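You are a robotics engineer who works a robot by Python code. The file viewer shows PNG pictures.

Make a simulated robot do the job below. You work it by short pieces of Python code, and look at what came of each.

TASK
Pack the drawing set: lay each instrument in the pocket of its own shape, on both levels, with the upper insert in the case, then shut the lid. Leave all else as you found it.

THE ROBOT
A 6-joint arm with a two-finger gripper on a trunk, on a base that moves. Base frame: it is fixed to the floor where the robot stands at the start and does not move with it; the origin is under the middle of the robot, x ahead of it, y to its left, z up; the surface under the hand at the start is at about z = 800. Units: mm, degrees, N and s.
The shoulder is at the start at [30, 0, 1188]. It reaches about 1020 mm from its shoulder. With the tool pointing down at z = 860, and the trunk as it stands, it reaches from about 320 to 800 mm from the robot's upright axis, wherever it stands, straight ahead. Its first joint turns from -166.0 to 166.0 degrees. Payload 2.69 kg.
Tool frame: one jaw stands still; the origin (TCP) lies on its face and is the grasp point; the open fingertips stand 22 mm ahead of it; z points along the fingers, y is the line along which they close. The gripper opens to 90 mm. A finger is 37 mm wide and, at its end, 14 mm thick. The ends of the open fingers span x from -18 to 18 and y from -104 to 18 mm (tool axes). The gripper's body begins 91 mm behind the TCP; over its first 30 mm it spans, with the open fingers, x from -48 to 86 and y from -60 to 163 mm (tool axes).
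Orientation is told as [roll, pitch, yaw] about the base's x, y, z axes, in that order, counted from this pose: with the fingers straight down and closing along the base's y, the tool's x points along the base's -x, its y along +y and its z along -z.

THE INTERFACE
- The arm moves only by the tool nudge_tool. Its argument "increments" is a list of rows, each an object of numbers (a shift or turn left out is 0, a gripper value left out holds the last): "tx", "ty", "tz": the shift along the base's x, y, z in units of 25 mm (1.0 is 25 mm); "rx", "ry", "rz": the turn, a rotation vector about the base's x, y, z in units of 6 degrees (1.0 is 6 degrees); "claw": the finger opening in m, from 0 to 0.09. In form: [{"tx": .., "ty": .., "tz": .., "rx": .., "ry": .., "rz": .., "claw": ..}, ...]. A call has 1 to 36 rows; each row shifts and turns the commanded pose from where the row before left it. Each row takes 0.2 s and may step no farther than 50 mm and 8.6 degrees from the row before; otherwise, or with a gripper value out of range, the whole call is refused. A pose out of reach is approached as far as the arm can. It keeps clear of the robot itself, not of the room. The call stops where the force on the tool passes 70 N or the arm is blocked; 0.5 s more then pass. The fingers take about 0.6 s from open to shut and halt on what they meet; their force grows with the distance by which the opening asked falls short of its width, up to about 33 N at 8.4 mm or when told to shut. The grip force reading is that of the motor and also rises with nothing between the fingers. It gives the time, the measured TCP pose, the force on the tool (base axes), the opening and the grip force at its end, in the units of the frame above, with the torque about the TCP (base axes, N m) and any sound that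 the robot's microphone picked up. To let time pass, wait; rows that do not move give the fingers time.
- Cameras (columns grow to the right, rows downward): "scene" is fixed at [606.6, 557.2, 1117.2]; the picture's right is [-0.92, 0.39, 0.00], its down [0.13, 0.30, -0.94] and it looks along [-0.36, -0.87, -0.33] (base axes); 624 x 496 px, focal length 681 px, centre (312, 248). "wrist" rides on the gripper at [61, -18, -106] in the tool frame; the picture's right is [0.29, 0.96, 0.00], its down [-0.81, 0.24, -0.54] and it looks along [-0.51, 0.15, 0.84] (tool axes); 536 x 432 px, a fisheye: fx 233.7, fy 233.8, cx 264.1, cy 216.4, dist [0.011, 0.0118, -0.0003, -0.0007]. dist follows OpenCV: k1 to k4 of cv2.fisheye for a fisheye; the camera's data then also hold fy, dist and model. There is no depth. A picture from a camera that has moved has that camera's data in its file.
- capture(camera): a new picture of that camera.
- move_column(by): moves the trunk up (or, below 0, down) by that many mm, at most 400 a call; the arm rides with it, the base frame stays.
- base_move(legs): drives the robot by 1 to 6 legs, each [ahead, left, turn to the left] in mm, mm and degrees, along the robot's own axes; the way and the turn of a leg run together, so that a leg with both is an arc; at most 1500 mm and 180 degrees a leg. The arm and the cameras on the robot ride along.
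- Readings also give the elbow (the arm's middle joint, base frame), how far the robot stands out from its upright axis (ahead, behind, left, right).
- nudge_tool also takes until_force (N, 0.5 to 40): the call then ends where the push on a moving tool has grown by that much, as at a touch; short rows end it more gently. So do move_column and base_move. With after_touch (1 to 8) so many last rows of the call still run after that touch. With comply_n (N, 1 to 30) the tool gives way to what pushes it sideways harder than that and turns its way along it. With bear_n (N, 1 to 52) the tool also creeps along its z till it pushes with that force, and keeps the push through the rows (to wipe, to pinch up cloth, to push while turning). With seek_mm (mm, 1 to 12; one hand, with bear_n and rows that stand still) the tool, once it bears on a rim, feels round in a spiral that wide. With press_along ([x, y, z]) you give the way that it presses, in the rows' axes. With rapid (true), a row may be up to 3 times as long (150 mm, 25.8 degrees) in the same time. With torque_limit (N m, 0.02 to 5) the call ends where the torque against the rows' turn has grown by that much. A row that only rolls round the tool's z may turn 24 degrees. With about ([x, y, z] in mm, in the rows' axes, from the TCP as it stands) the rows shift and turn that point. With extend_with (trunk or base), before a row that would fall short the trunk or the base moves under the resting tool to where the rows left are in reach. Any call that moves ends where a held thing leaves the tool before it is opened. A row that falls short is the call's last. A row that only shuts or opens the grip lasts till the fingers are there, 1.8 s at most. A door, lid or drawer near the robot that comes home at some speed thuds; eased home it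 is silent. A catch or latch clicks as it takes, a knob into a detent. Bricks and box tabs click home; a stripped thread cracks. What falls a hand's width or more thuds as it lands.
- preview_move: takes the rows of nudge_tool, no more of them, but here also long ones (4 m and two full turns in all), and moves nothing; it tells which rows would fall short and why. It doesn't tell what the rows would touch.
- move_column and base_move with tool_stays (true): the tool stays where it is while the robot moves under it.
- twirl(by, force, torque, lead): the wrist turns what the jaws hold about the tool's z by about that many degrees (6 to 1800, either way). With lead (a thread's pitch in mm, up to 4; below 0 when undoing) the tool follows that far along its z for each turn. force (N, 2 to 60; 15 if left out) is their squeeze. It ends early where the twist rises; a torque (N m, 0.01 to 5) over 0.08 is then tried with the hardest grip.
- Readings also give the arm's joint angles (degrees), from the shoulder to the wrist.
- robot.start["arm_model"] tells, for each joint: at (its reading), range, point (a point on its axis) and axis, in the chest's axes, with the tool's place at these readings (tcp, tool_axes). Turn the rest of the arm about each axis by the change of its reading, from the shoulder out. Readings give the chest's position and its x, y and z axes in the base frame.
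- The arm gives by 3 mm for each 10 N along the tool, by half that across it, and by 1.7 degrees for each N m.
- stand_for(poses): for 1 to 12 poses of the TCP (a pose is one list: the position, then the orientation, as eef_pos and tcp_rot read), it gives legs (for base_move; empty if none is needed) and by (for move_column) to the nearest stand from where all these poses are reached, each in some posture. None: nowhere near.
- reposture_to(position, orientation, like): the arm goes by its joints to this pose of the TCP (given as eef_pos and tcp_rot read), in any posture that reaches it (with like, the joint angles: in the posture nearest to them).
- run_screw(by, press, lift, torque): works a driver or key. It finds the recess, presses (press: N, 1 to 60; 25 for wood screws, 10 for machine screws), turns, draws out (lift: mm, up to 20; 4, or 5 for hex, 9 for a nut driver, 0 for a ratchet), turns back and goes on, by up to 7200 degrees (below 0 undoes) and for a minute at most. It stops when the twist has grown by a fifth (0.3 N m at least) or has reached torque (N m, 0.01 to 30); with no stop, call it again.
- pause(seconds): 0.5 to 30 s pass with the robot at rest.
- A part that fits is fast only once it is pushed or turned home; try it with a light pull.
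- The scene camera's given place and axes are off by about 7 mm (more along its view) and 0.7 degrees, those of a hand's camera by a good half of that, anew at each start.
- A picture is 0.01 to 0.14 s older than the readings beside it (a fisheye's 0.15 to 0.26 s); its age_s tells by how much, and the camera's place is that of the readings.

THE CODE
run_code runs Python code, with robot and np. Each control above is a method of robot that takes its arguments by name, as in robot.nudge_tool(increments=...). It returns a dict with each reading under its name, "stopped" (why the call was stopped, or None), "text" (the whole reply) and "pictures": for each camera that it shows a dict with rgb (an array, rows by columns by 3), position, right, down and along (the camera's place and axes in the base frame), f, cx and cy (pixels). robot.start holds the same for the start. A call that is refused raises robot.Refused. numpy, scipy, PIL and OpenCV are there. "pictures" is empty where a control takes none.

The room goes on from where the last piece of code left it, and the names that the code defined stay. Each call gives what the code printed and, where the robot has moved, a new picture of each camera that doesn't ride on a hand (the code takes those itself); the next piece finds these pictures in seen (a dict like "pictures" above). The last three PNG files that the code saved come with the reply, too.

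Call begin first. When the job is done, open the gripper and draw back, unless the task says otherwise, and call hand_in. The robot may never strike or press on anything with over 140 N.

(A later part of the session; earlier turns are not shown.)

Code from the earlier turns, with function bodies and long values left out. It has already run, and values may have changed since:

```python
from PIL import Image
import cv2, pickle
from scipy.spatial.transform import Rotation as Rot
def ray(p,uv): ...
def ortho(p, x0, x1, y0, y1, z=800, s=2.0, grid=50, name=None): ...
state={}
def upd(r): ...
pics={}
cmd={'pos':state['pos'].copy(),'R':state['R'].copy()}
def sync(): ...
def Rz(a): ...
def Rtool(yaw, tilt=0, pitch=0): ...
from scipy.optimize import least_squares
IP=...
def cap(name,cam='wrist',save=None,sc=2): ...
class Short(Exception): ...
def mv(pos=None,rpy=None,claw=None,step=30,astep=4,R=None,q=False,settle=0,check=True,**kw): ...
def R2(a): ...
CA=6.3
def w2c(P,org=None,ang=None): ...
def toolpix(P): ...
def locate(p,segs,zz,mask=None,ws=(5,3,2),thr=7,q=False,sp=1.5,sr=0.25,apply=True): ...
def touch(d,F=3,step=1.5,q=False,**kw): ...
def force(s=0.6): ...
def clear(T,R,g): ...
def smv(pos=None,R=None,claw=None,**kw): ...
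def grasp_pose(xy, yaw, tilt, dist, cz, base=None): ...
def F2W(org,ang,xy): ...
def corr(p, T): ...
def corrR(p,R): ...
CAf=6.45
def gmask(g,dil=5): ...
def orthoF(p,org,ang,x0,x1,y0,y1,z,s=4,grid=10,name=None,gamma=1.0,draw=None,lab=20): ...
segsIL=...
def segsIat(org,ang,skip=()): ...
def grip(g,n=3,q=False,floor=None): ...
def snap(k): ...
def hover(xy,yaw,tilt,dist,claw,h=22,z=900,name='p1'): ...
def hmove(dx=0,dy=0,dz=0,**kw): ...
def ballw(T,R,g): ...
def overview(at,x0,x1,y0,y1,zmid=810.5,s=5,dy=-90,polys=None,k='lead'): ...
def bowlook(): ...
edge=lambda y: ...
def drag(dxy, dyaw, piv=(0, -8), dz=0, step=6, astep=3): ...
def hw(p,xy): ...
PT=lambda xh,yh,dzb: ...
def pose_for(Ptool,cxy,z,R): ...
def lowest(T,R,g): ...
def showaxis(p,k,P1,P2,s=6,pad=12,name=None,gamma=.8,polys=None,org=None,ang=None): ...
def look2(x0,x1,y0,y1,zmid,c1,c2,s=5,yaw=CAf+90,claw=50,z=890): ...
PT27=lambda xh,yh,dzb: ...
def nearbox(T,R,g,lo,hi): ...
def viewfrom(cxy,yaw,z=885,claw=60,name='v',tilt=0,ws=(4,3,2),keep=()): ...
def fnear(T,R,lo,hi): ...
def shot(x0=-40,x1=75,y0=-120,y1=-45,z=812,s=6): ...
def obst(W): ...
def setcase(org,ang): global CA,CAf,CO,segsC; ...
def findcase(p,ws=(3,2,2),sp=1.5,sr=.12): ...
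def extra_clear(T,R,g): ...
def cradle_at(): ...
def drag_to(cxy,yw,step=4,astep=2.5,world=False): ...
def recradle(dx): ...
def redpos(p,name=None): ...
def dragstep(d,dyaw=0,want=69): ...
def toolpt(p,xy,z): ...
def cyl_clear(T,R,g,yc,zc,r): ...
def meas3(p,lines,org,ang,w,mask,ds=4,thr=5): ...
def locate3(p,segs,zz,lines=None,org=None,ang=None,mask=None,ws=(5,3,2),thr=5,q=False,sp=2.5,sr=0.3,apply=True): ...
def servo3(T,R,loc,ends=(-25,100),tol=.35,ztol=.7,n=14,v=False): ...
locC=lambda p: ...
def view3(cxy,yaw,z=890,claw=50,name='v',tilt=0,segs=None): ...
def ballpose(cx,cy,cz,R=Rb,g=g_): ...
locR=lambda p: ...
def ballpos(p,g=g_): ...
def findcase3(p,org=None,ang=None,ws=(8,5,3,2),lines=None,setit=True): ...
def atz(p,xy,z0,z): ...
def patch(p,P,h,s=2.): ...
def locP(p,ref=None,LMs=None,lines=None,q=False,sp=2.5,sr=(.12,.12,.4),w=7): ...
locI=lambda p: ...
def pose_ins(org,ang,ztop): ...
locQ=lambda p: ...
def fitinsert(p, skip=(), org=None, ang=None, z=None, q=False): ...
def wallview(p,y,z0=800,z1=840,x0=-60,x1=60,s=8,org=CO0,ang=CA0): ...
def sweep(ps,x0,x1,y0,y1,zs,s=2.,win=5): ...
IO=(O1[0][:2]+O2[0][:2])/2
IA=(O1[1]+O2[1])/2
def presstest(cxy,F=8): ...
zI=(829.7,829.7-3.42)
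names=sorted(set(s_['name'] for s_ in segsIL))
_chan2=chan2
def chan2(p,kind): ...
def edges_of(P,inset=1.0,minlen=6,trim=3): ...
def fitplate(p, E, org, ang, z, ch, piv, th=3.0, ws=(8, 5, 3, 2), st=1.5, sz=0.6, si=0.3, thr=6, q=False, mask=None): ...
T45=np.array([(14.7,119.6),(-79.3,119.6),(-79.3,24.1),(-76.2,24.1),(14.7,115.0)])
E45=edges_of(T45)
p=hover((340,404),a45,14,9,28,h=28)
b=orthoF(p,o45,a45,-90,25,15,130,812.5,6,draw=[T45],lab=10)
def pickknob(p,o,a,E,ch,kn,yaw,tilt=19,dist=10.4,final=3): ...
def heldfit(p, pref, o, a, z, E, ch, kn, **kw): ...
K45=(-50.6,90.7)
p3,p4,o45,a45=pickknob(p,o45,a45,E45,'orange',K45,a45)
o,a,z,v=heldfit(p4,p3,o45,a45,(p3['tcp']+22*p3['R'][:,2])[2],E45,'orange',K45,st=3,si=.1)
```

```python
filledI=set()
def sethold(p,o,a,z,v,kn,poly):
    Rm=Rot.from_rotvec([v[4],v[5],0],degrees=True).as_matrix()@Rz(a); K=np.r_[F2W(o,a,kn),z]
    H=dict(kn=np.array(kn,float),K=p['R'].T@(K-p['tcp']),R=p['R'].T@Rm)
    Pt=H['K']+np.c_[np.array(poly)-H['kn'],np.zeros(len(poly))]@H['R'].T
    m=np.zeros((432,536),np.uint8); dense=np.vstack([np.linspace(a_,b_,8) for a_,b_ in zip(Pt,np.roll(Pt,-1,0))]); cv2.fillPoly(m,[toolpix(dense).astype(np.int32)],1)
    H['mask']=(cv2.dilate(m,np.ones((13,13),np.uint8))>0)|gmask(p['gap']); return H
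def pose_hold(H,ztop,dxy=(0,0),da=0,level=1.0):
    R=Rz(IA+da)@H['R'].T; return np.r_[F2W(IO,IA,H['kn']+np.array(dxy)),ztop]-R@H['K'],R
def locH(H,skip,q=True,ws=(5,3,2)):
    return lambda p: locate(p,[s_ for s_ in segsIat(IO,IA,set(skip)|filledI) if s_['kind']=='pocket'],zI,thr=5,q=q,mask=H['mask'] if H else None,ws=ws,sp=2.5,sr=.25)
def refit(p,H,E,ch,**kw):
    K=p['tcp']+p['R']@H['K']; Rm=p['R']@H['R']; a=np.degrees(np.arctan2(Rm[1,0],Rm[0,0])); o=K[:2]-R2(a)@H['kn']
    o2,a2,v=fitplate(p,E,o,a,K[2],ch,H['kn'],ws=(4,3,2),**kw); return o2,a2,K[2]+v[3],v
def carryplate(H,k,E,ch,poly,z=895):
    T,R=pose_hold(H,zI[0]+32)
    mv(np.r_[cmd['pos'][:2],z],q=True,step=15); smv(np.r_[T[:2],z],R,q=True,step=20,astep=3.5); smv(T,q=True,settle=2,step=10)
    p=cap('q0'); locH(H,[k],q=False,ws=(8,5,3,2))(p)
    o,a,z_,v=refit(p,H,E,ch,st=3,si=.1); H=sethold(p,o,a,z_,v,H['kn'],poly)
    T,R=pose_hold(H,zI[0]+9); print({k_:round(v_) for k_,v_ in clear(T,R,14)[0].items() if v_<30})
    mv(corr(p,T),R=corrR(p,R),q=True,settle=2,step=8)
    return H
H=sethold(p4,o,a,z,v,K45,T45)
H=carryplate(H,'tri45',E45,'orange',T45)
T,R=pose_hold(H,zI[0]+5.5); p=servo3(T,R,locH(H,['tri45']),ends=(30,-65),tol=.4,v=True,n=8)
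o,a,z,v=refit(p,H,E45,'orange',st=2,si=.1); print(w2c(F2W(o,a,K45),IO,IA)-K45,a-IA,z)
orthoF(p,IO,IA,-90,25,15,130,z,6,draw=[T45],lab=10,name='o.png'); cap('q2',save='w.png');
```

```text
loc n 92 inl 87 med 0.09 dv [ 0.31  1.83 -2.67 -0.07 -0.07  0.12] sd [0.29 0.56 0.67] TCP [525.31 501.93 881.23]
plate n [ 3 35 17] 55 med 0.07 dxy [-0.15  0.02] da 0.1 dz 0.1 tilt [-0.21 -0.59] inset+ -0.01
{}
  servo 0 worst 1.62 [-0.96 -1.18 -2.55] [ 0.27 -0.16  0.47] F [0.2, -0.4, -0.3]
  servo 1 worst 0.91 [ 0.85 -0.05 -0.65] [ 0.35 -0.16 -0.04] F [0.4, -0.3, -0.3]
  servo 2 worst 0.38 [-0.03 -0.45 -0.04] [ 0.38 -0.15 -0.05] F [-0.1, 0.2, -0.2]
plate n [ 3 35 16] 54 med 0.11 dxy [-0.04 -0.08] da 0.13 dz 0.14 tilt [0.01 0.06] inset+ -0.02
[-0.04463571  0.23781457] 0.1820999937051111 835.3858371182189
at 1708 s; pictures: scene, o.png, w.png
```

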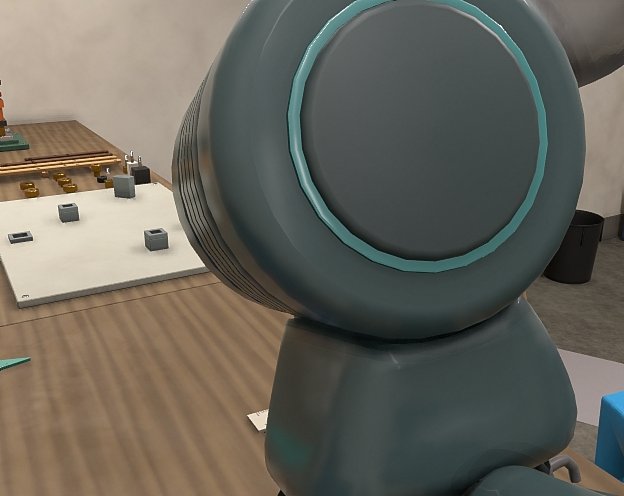

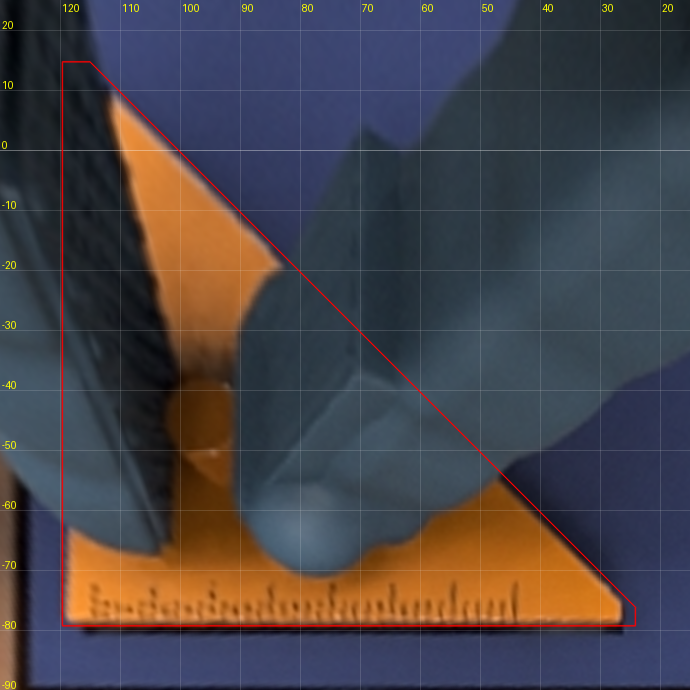

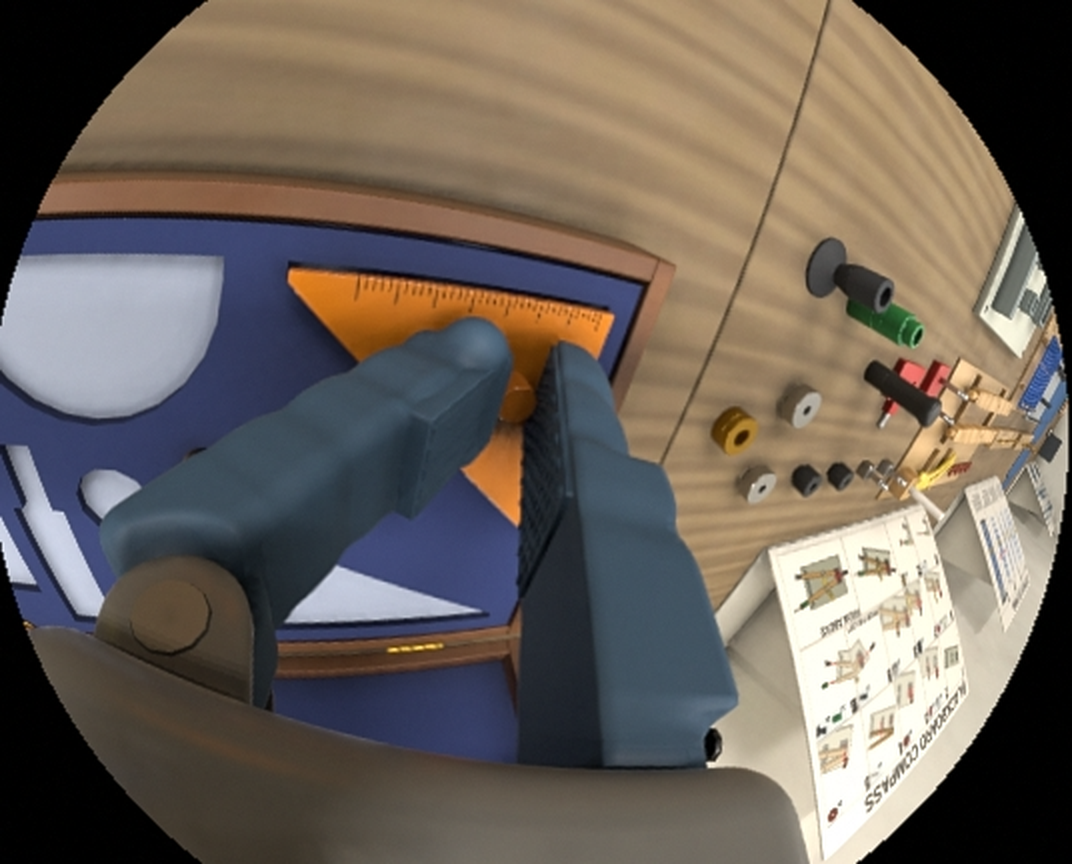

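```python
def lowerplate(H,k,E,ch,poly,box):
    touch([0,0,-8],2.5,1.0); p=cap('q3'); locH(H,[k])(p)
    o,a,z,v=refit(p,H,E,ch,st=2,si=.1); print('offset',(w2c(F2W(o,a,H['kn']),IO,IA)-H['kn']).round(2),round(a-IA,2),'plate top above insert',round(z-zI[0],2),'F',force()[0])
    orthoF(p,IO,IA,*box,zI[0],6,draw=[poly],lab=10,name='o.png'); return z-zI[0]
lowerplate(H,'tri45',E45,'orange',T45,(-90,25,15,130))
```

```text
touch [527.4, 498.4, 852.9] [20.2, 1.9, 4.3] F [0.4, 0.6, -0.3] gap 8.9 stopped stopped in row 8: the force on the tool 
plate n [ 3 35 17] 55 med 0.09 dxy [ 0.46 -0.13] da -0.14 dz -0.01 tilt [-0.08 -0.1 ] inset+ 0.0
offset [0.21 0.12] -0.1 plate top above insert 0.77 F [ 0.  -0.1 -0.7]
at 1711 s; pictures: scene, o.png
```

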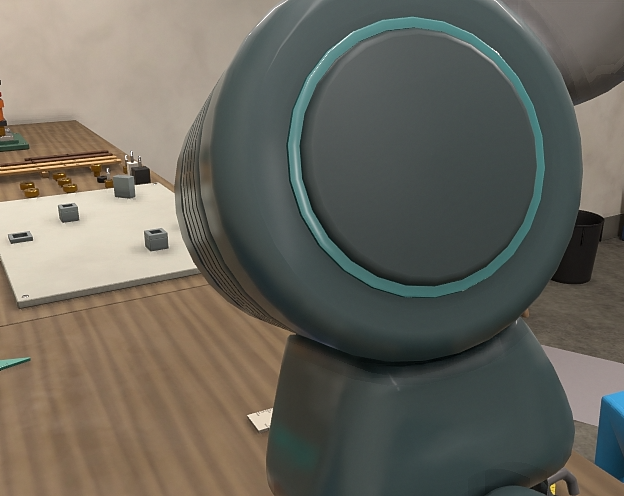

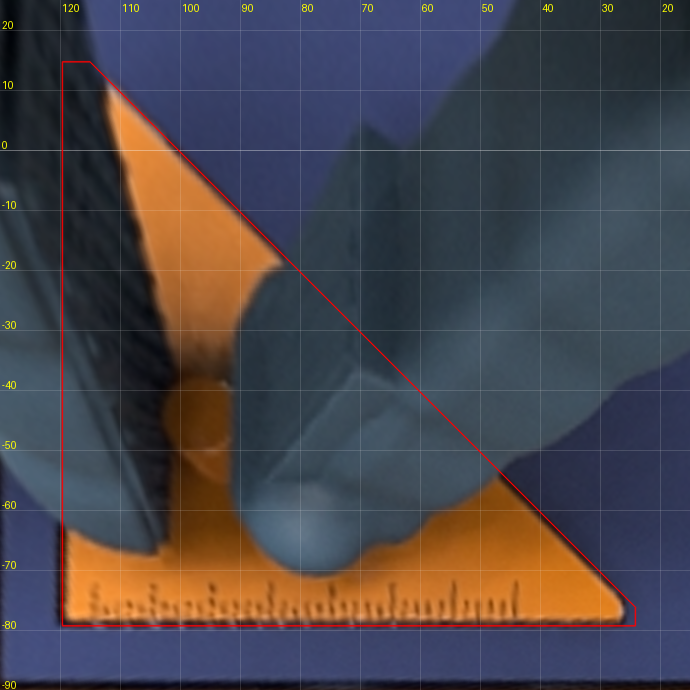

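```python
def letgo(g=13):
    hmove(dz=.4,settle=0); grip(g,2,floor=800); hmove(dz=16,step=4,settle=0); mv(cmd['pos']+[0,0,25],q=True,settle=2)
def checkplate(k,E,ch,poly,kn,box,name='o.png'):
    p=cap('i0'); locH(None,[k],q=False)(p); o,a,v=fitplate(p,E,IO,IA,zI[0]-.4,ch,kn,th=0,st=2,sz=2,si=.1,ws=(4,3,2))
    return orthoF(p,IO,IA,*box,zI[0],6,draw=[poly],lab=10,name=name)
letgo(); mv(cmd['pos']+np.r_[R2(CA)@[15,-45],10],R=Rtool(CAf,0),claw=75,q=True,settle=2)
checkplate('tri45',E45,'orange',T45,K45,(-90,25,15,130)); filledI.add('tri45')
p=hover((341,245),69,14,9,28,h=30)
q=pics['v2']; 
orthoF(p,(341,245),69,-35,40,-55,55,802.8,6,lab=10,name='o2.png');
```

```text
grip: gap 13.4 force 0.0 F [-0.3, 0.8, 0.5] pos [527.0, 498.4, 852.8] None
loc n 192 inl 192 med 0.08 dv [-0.11  2.09 -0.73  0.03  0.14  0.03] sd [0.2  0.28 0.28] TCP [545.99 456.29 901.47]
plate n [31 35 19] 85 med 0.05 dxy [-0.81 -0.8 ] da -0.33 dz 1.77 tilt [0.03 0.17] inset+ -0.02
t 1721.8 pos [339.2, 246.0, 851.7] rot [13.9, 0.1, 68.9] err [ 1.6 -0.3  0.8] [-0.1 -0.1 -0.1] F [0.6, -0.3, 0.3] gap 28.1 grip 0.1 J [2.7, 56.6, -81.9] stopped None
at 1722 s; pictures: scene, o.png, w.png, o2.png
```

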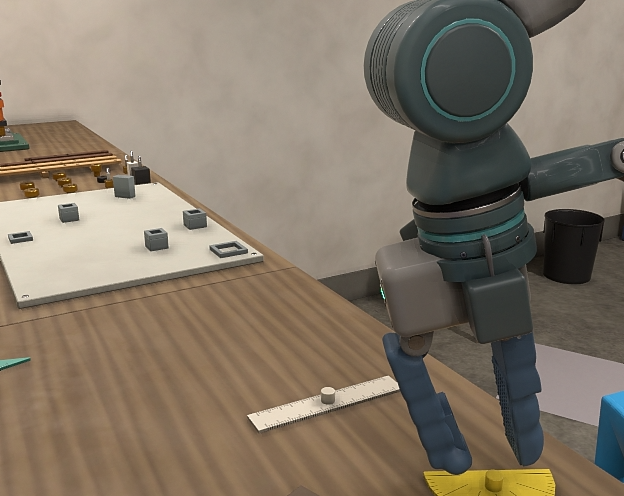

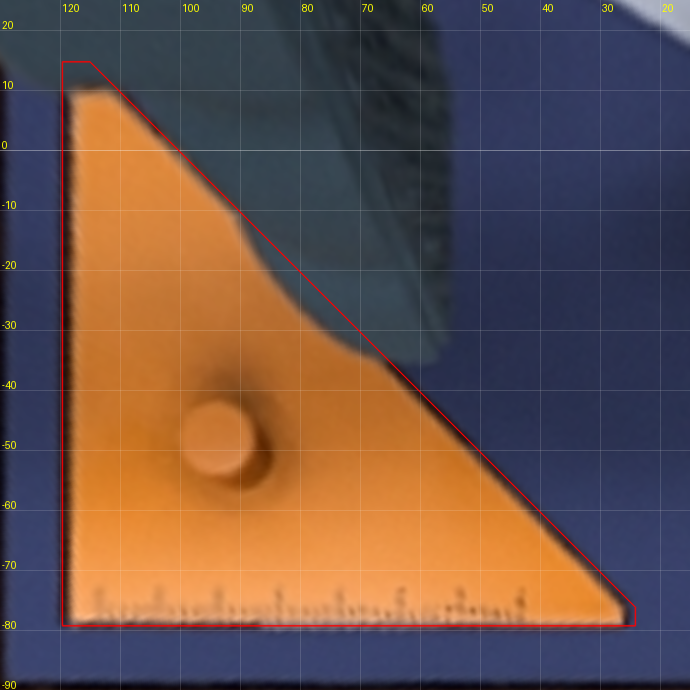

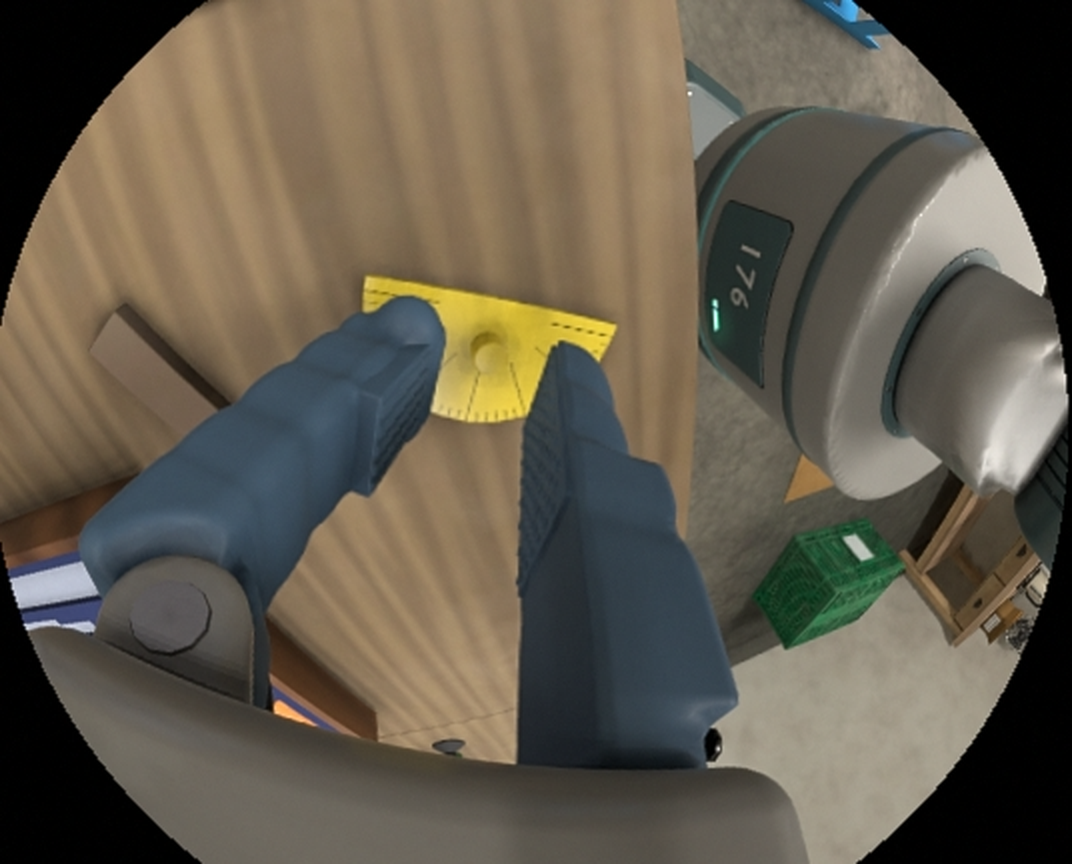

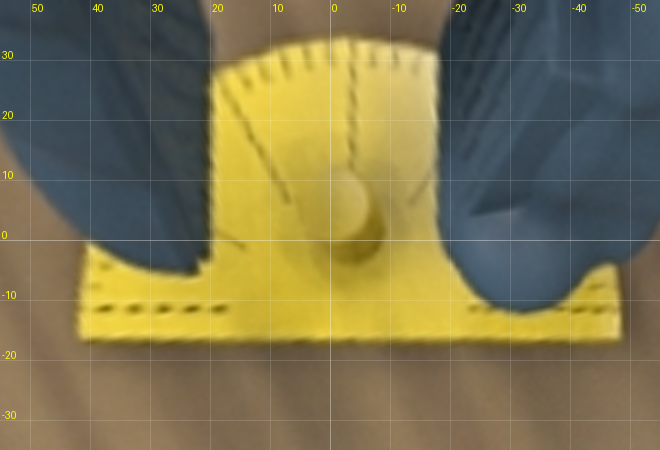

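```python
cP=np.array([-73.3,-38.15]); th_=np.radians(np.linspace(-90,90,17))
PROT=np.vstack([[(-79.3,cP[1]-46.1)],cP+46.1*np.c_[np.cos(th_),np.sin(th_)],[(-79.3,cP[1]+46.1)]]); EP=edges_of(PROT,minlen=5,trim=1)
KP=(-59.7,-38.15); aP=69.0; oP=F2W((341,245),69,(2.0,-3.1))-R2(aP)@np.array(KP)
oP,aP,v=fitplate(p,EP,oP,aP,802.8,'yellow',KP,si=.3,st=.2,sz=1.2,ws=(4,3,2))
p3,p4,oP,aP=pickknob(p,oP,aP,EP,'yellow',KP,aP)
o,a,z,v=heldfit(p4,p3,oP,aP,(p3['tcp']+22*p3['R'][:,2])[2],EP,'yellow',KP,st=3,si=.1,ws=(5,3,2))
orthoF(p4,o,a,-90,-15,-95,20,z,6,draw=[PROT],lab=10,name='o.png');
```

```text
plate n [1 0 0 0 0 0 0 1] 45 med 0.08 dxy [0.29 0.37] da -0.11 dz 0.11 tilt [-0.03  0.04] inset+ 0.35
plate n [1 1 0 0 0 0 0 0] 36 med 0.14 dxy [1.73 1.04] da -0.06 dz 0.05 tilt [-0.04  0.03] inset+ 0.19
  off [ 2.71  1.23 -0.75]
plate n [1 1 0 0 0 0 0 0] 43 med 0.14 dxy [-1.14 -0.54] da 0.0 dz 0.12 tilt [-0.04  0.05] inset+ 0.27
  off [-0.23 -0.11  0.82]
touch [342.1, 247.8, 824.1] [18.9, 0.0, 68.9] F [-0.1, -1.2, 1.9] gap 14.8 stopped stopped in row 8: the force on the tool 
plate n [1 0 0 0 0 0 0 0] 24 med 0.27 dxy [-0.68 -0.31] da -0.0 dz 0.03 tilt [-0.04  0.04] inset+ 0.46
knob in hand [ -0.41 -10.19] tip above plate 0.45
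grip: gap 10.5 force 0.2 F [0.2, -1.6, 3.4] pos [343.0, 246.8, 825.6] None
touch [343.0, 245.9, 826.2] [18.9, 0.1, 69.0] F [-0.2, -0.1, 1.2] gap 10.5 stopped stopped in row 3: the force on the tool 
grip: gap 2.9 force 0.0 F [0.1, -0.5, 1.0] pos [343.3, 246.3, 825.5] None
gap 3.1
plate n [1 2 0 0 0 0 0 0] 13 med 0.12 dxy [ 0.42 -0.57] da -0.33 dz -0.0 tilt [0.21 0.54] inset+ 0.0
at 1732 s; pictures: scene, w.png, o.png
```

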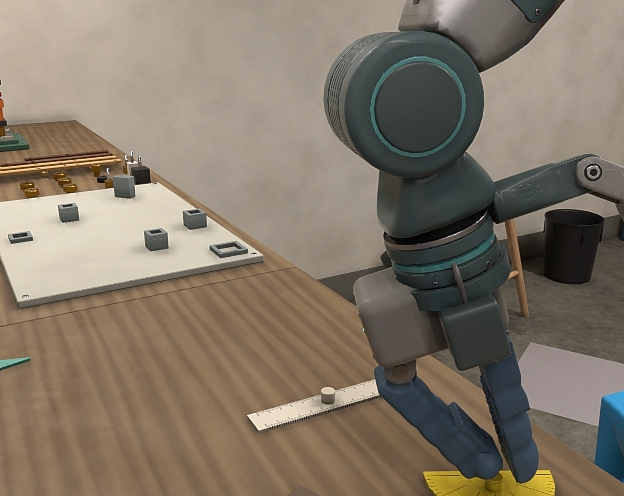

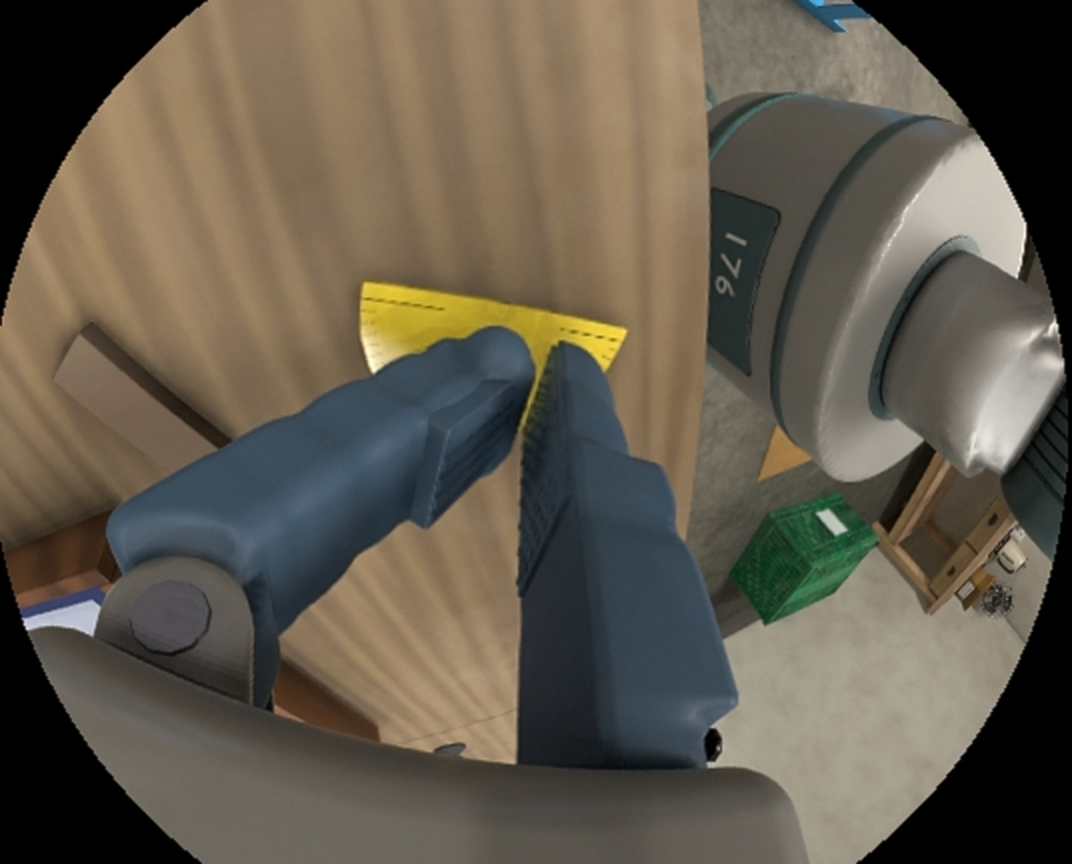

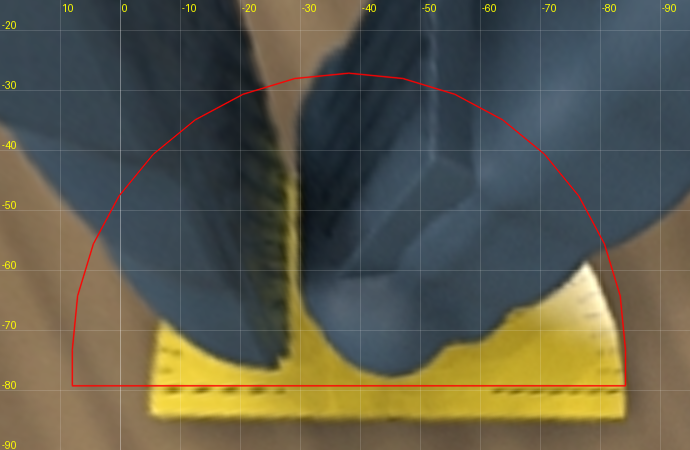

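```python
def pickknob(p,o,a,E,ch,kn,yaw,tilt=19,dist=10.6,final=3):
    T,R=grasp_pose(F2W(o,a,kn),yaw,tilt,dist,17,base=802.8)
    mv(corr(p,T),R=corrR(p,R),claw=15.5,settle=3,step=8,q=True)
    for i in range(3):
        p=cap('p1'); o,a,v=fitplate(p,E,o,a,802.8,ch,kn,st=.2,sz=1.2,ws=(5,3,2))
        T,R=grasp_pose(F2W(o,a,kn),yaw,tilt,dist,17,base=802.8+v[3]); e=T-p['tcp']; print('  off',e.round(2))
        if np.linalg.norm(e[:2])<.8: break
        mv(cmd['pos']+np.r_[e[:2]*.85,0],q=True,settle=2,check=False)
    mv(cmd['pos']+[0,0,e[2]-10],q=True,settle=1,step=5,check=False); touch([0,0,-9],3,1.2)
    p2=cap('p2'); o,a,v=fitplate(p2,E,o,a,802.8,ch,kn,st=.2,sz=1.2,ws=(5,3,2))
    c=p2['tcp']+22*p2['R'][:,2]; k_=R2(-yaw)@(F2W(o,a,kn)-c[:2]); print('knob in hand',k_.round(2),'tip above plate',round(c[2]-802.8-v[3],2))
    dy=float(np.clip(k_[1]+10.0,-2,1))
    if abs(dy)>.5: hmove(dz=.6,dy=dy,step=1); hmove(dz=-.6,settle=0)
    hmove(dz=-1.6,step=1); print(force()[0]); grip(8,2); r=grip(final,2)
    if r['finger_gap']<6: raise Short('missed')
    p3=cap('p3'); hmove(dz=14,step=3,settle=2); p4=cap('p4',save='w.png'); print('gap',state['r']['finger_gap'])
    return p3,p4,o,a
hmove(dz=14,step=5); grip(22,floor=815); p=cap('p1'); oP,aP,v=fitplate(p,EP,oP,aP,802.8,'yellow',KP,si=.3,st=.2,sz=1.2,ws=(6,4,3,2))
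p3,p4,oP,aP=pickknob(p,oP,aP,EP,'yellow',KP,aP)
o,a,z,v=heldfit(p4,p3,oP,aP,(p3['tcp']+22*p3['R'][:,2])[2],EP,'yellow',KP,st=3,si=.1,ws=(5,3,2))
orthoF(p4,o,a,-90,-15,-95,20,z,6,draw=[PROT],lab=10,name='o.png');
```

```text
grip: gap 22.1 force 0.1 F [-0.8, 0.2, -0.4] pos [345.2, 248.5, 853.5] None
plate n [1 2 0 0 0 0 0 0] 46 med 0.1 dxy [ 2.41 -0.34] da -0.72 dz 0.02 tilt [-0.03  0.03] inset+ 0.44
plate n [1 1 0 0 0 0 0 0] 36 med 0.12 dxy [-1.54 -0.1 ] da -0.01 dz -0.02 tilt [-0.03  0.03] inset+ 0.16
  off [ 2.49  0.85 -0.72]
plate n [1 2 0 0 0 0 0 0] 43 med 0.14 dxy [ 1.09 -0.08] da -0.01 dz 0.15 tilt [-0.04  0.05] inset+ 0.37
  off [ 0.38  0.07 -0.05]
touch [344.4, 246.8, 824.2] [18.8, 0.0, 68.4] F [0.5, 0.2, -0.6] gap 15.0 stopped stopped in row 8: the force on the tool 
plate n [1 0 0 0 0 0 0 0] 23 med 0.23 dxy [-0.27  0.33] da -0.23 dz -0.08 tilt [-0.03  0.04] inset+ 0.34
knob in hand [ 0.2 -9.3] tip above plate 0.65
[ 0.2 -0.5  1. ]
grip: gap 9.9 force 6.3 F [-0.2, -0.5, 0.2] pos [343.2, 246.7, 824.1] None
grip: gap 9.2 force 23.0 F [0.1, 0.4, 2.2] pos [343.2, 246.7, 824.6] None
gap 9.2
plate n [1 0 0 0 0 0 0 0] 20 med 0.22 dxy [-1.33  0.52] da -0.21 dz -0.07 tilt [-1.85 -1.66] inset+ 0.01
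at 1746 s; pictures: scene, w.png, o.png
```

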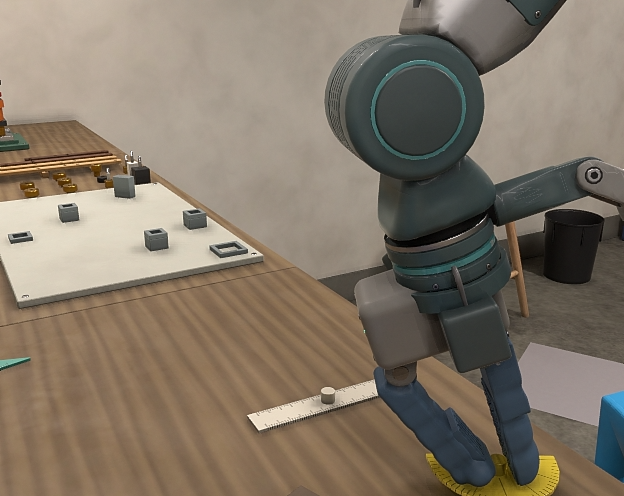

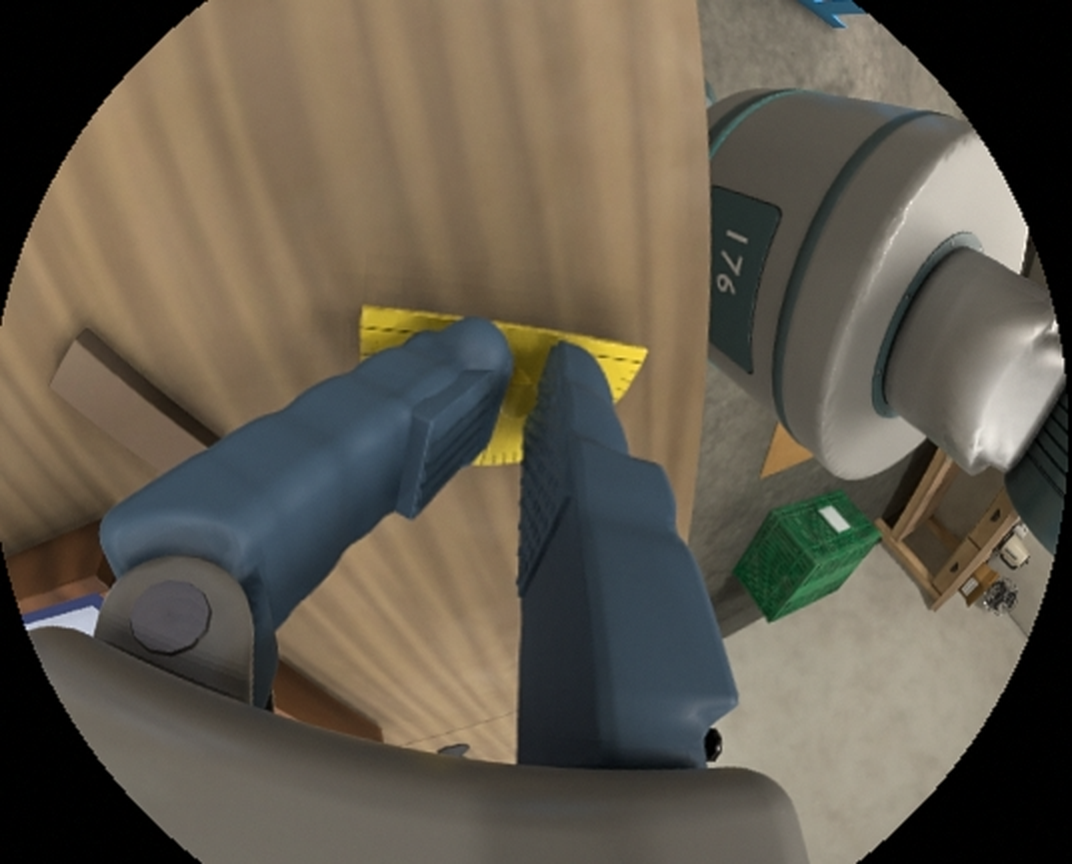

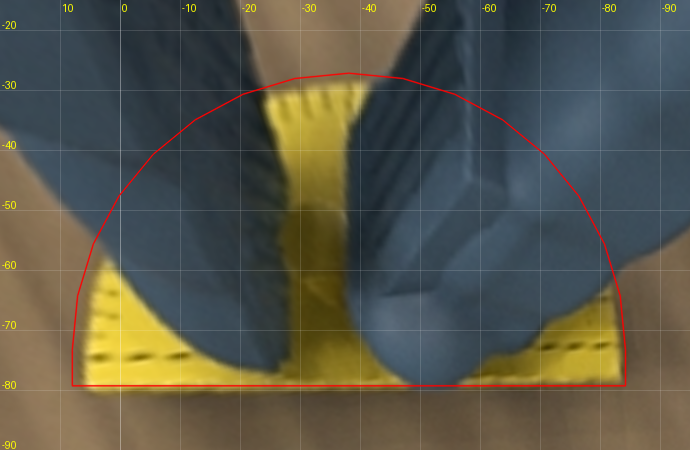

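```python
def tightmask(p):
    f=p['rgb'].astype(int); m=(f[...,2]>f[...,0]+2)&(f[...,2]>=f[...,1]-3)&gmask(p['gap'],dil=9)
    return cv2.dilate(cv2.morphologyEx(m.astype(np.uint8),cv2.MORPH_CLOSE,np.ones((3,3),np.uint8)),np.ones((2,2),np.uint8))>0
TM=tightmask(p4)
o,a,z,v=heldfit(p4,p3,oP,aP,(p3['tcp']+22*p3['R'][:,2])[2],EP,'yellow',KP,st=3,si=.1,ws=(3,2,2),mask=TM)
H=sethold(p4,o,a,z,v,KP,PROT)
def carryplate(H,k,E,ch,poly,z=895,mask=None):
    T,R=pose_hold(H,zI[0]+32)
    mv(np.r_[cmd['pos'][:2],z],q=True,step=15); smv(np.r_[T[:2],z],R,q=True,step=20,astep=3.5); smv(T,q=True,settle=2,step=10)
    p=cap('q0'); locH(H,[k],q=False,ws=(8,5,3,2))(p)
    o,a,z_,v=refit(p,H,E,ch,st=1.5,si=.1,mask=mask)
    T,R=pose_hold(H,zI[0]+9); print({k_:round(v_) for k_,v_ in clear(T,R,14)[0].items() if v_<30})
    mv(corr(p,T),R=corrR(p,R),q=True,settle=2,step=8)
    return H
H=carryplate(H,'prot',EP,'yellow',PROT,mask=TM)
T,R=pose_hold(H,zI[0]+6); p=servo3(T,R,locH(H,['prot']),ends=(30,-35),tol=.4,v=True,n=8)
o,a,z,v=refit(p,H,EP,'yellow',st=2,si=.1,mask=TM); print(w2c(F2W(o,a,KP),IO,IA)-KP,a-IA,z)
orthoF(p,IO,IA,-90,-15,-95,20,z,8,draw=[PROT],lab=10,name='o.png'); cap('q2',save='w.png');
```

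```text
plate n [1 2 0 0 0 0 0 0] 43 med 0.29 dxy [-1.47  0.45] da -0.17 dz -0.11 tilt [-1.66 -1.66] inset+ 0.01
loc n 76 inl 76 med 0.09 dv [-0.47  1.05 -2.56  0.42 -0.15  0.31] sd [0.23 0.3  0.51] TCP [527.53 371.05 880.94]
plate n [1 2 0 0 0 0 0 0] 42 med 0.11 dxy [-0.16  0.08] da 0.35 dz -0.01 tilt [ 0.14 -0.58] inset+ -0.0
{}
  servo 0 worst 0.53 [-0.33  0.15 -2.04] [ 0.03  0.17 -0.38] F [0.1, 0.5, 0.2]
  servo 1 worst 0.53 [ 0.41 -0.32 -0.81] [0.05 0.1  0.13] F [0.2, 0.1, 0.2]
  servo 2 worst 0.51 [ 0.39 -0.27 -0.94] [0.01 0.06 0.15] F [0.1, 0.6, 0.3]
  servo 3 worst 0.86 [-0.14  0.77 -0.68] [-0.08  0.04  0.16] F [0.8, -0.8, -0.4]
  servo 4 worst 0.49 [-0.16  0.26 -0.15] [ 0.14  0.14 -0.27] F [-0.5, 1.4, 0.6]
plate n [1 2 0 0 0 0 0 0] 42 med 0.23 dxy [-0.13  0.07] da 0.35 dz -0.01 tilt [-0.17 -0.56] inset+ -0.0
[ 0.0689638  -0.23719598] 0.6189832795454633 835.8448248456625
at 1756 s; pictures: scene, o.png, w.png
```

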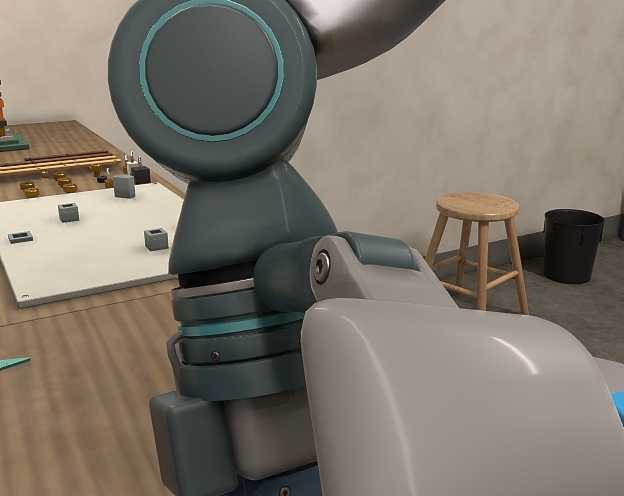

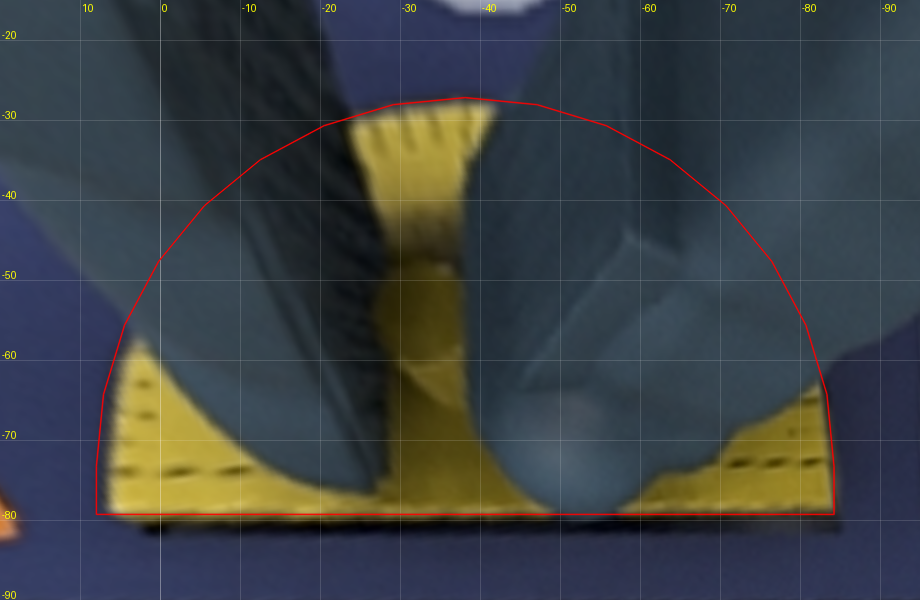

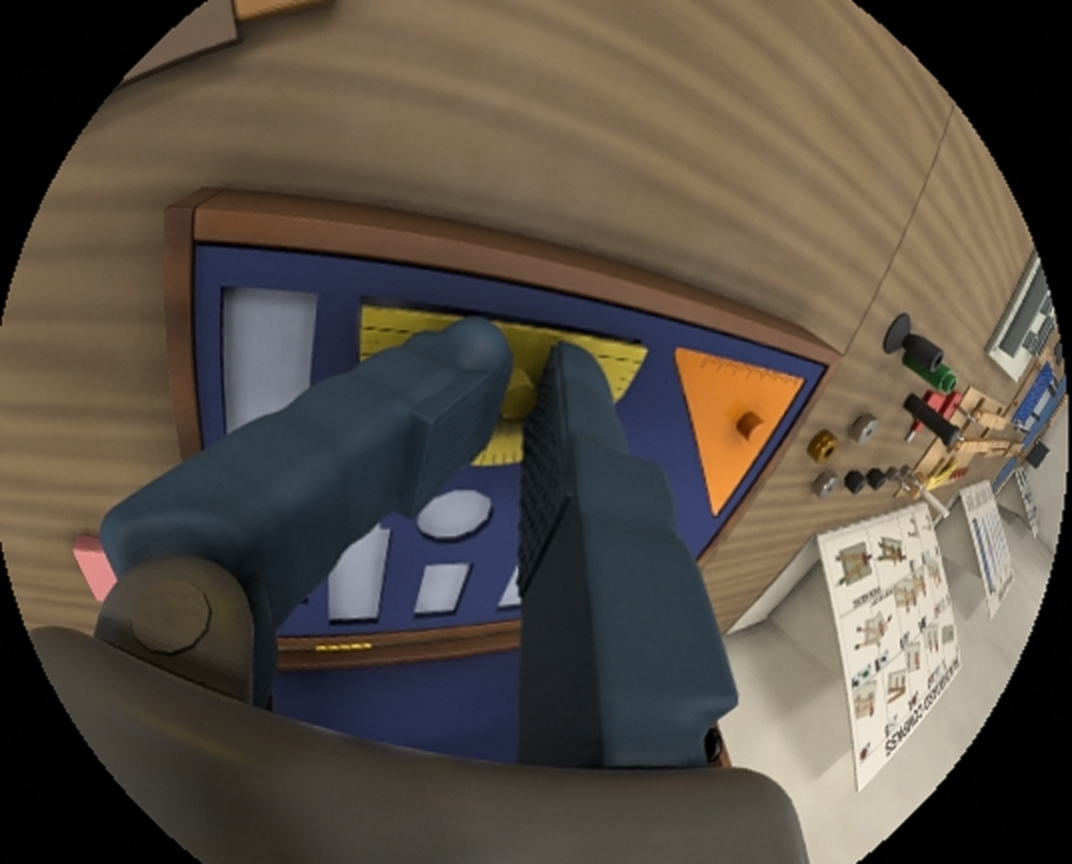

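```python
T,R=pose_hold(H,zI[0]+6,dxy=(0.2,.5),da=-.6); p=servo3(T,R,locH(H,['prot']),ends=(30,-35),tol=.35,n=6)
def lowerplate(H,k,E,ch,poly,box,mask=None,s=8):
    touch([0,0,-8],3,1.0); p=cap('q3'); locH(H,[k])(p)
    o,a,z,v=refit(p,H,E,ch,st=2,si=.1,mask=mask); print('offset',(w2c(F2W(o,a,H['kn']),IO,IA)-H['kn']).round(2),round(a-IA,2),'plate top above insert',round(z-zI[0],2),'F',force()[0])
    orthoF(p,IO,IA,*box,zI[0],s,draw=[poly],lab=10,name='o.png'); return z-zI[0]
lowerplate(H,'prot',EP,'yellow',PROT,(-90,-15,-95,20),mask=TM)
```

```text
servo 2 worst 0.02 [-0.01 -0.01 -0.55] [ 0.02 -0.06  0.02] F [-0.3, -0.5, 0.6]
touch [529.4, 370.9, 855.6] [21.1, -0.5, 4.7] F [1.1, -0.7, 0.8] gap 9.2 stopped stopped in row 7: the force on the tool 
plate n [1 2 0 0 0 0 0 0] 42 med 0.18 dxy [-0.    0.19] da 0.22 dz 0.04 tilt [ 0.66 -0.76] inset+ -0.01
offset [0.86 0.39] -0.41 plate top above insert 2.22 F [-0.2  0.3  0. ]
at 1760 s; pictures: scene, o.png
```

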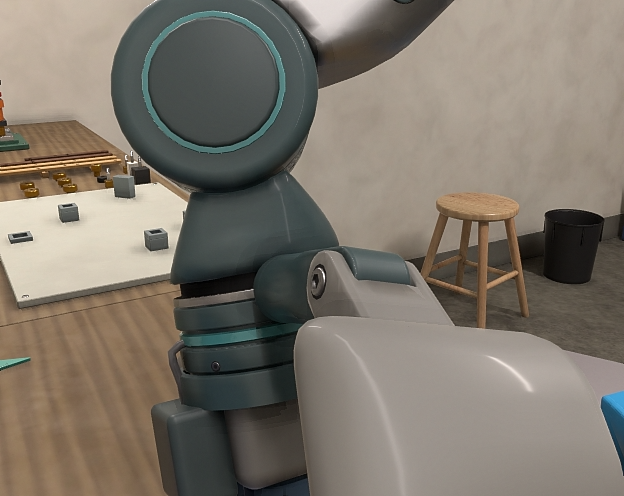

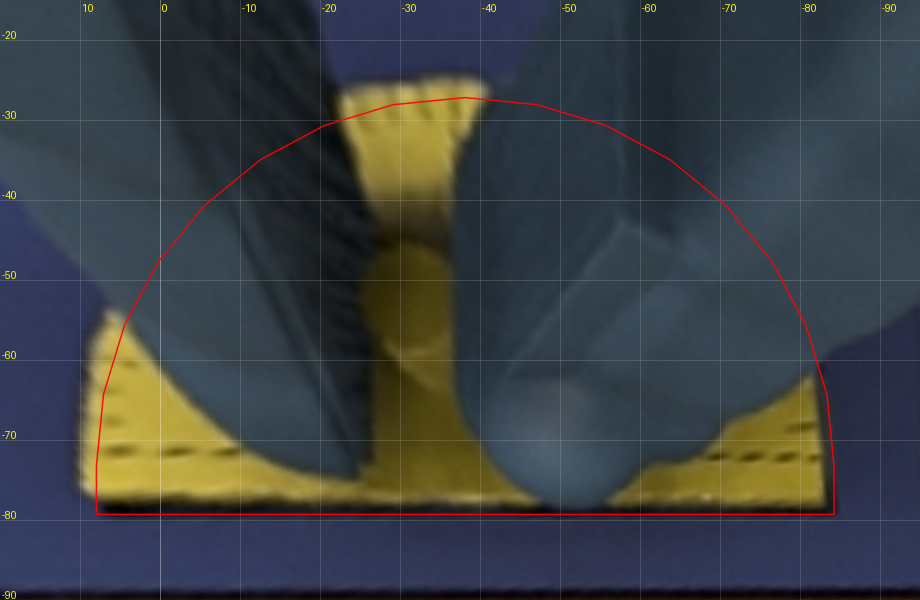

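```python
hmove(dz=1.0,step=1)
T,R=pose_hold(H,zI[0]+3.8,dxy=(-0.3,0),da=-.3); p=servo3(T,R,locH(H,['prot']),ends=(30,-35),tol=.35,n=6,ztol=1.0)
lowerplate(H,'prot',EP,'yellow',PROT,(-90,-15,-95,20),mask=TM)
```

```text
servo 2 worst 0.4 [-0.39  0.02 -0.38] [ 0.09 -0.06 -0.17] F [0.4, 0.4, -0.1]
touch [527.9, 370.1, 851.5] [21.0, -0.4, 5.2] F [0.0, -0.3, 1.5] gap 9.2 stopped stopped in row 8: the force on the tool 
plate n [1 2 0 0 0 0 0 0] 41 med 0.11 dxy [0.83 0.35] da 0.26 dz -0.11 tilt [-0.25  0.46] inset+ 0.01
offset [1.05 0.39] 0.11 plate top above insert -1.1 F [ 0.1 -0.5  0.7]
at 1764 s; pictures: scene, o.png
```

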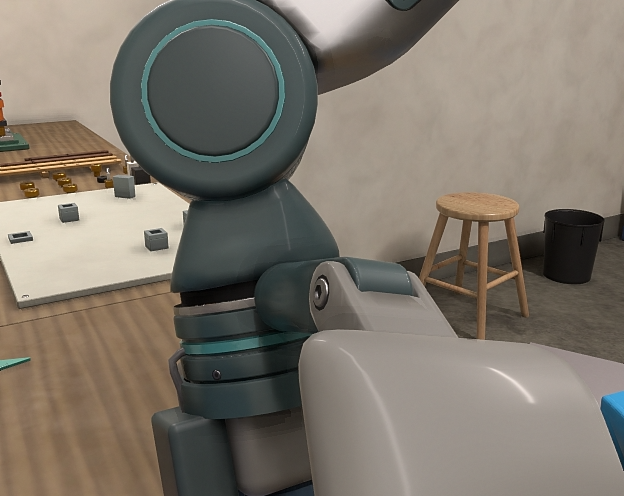

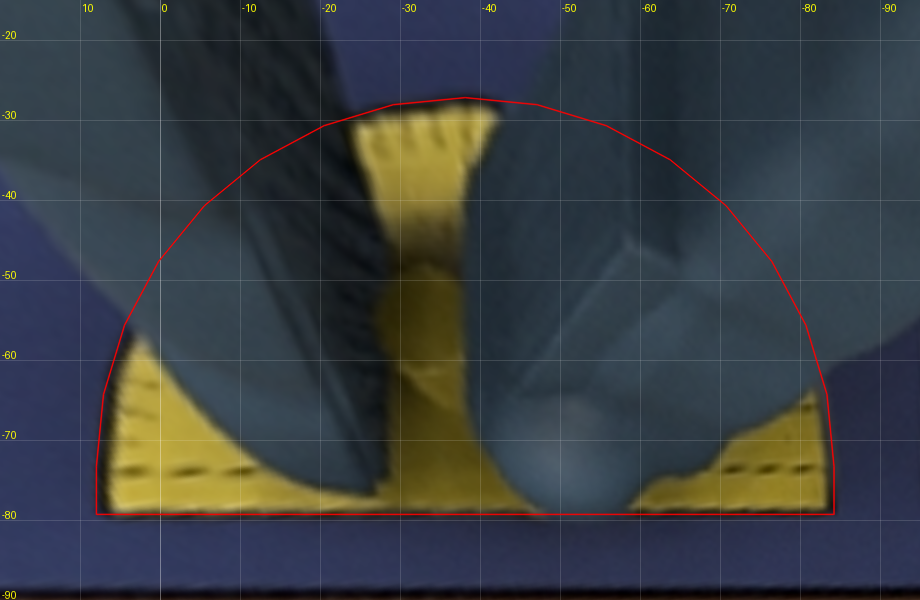

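```python
letgo(); filledI.add('prot')
mv(np.r_[cmd['pos'][:2],905],q=True)
smv([560,170,915],Rtool(5,0),claw=70,q=True)
r=upd(robot.base_move(legs=[[0,-230,0]],tool_stays=True)); sync(); print(r['robot x, y, heading'])
smv([700,-20,890],Rtool(5,0),claw=85,q=True,settle=2)
p=cap('u1',save='w.png'); ortho(p,600,800,-140,20,z=802.8,s=5,grid=20,name='o.png');
```

```text
grip: gap 13.1 force 0.1 F [-0.4, 0.5, 0.8] pos [528.2, 369.8, 851.5] None
[-49.9, 73.5, 0.4]
at 1777 s; pictures: scene, w.png, o.png
```

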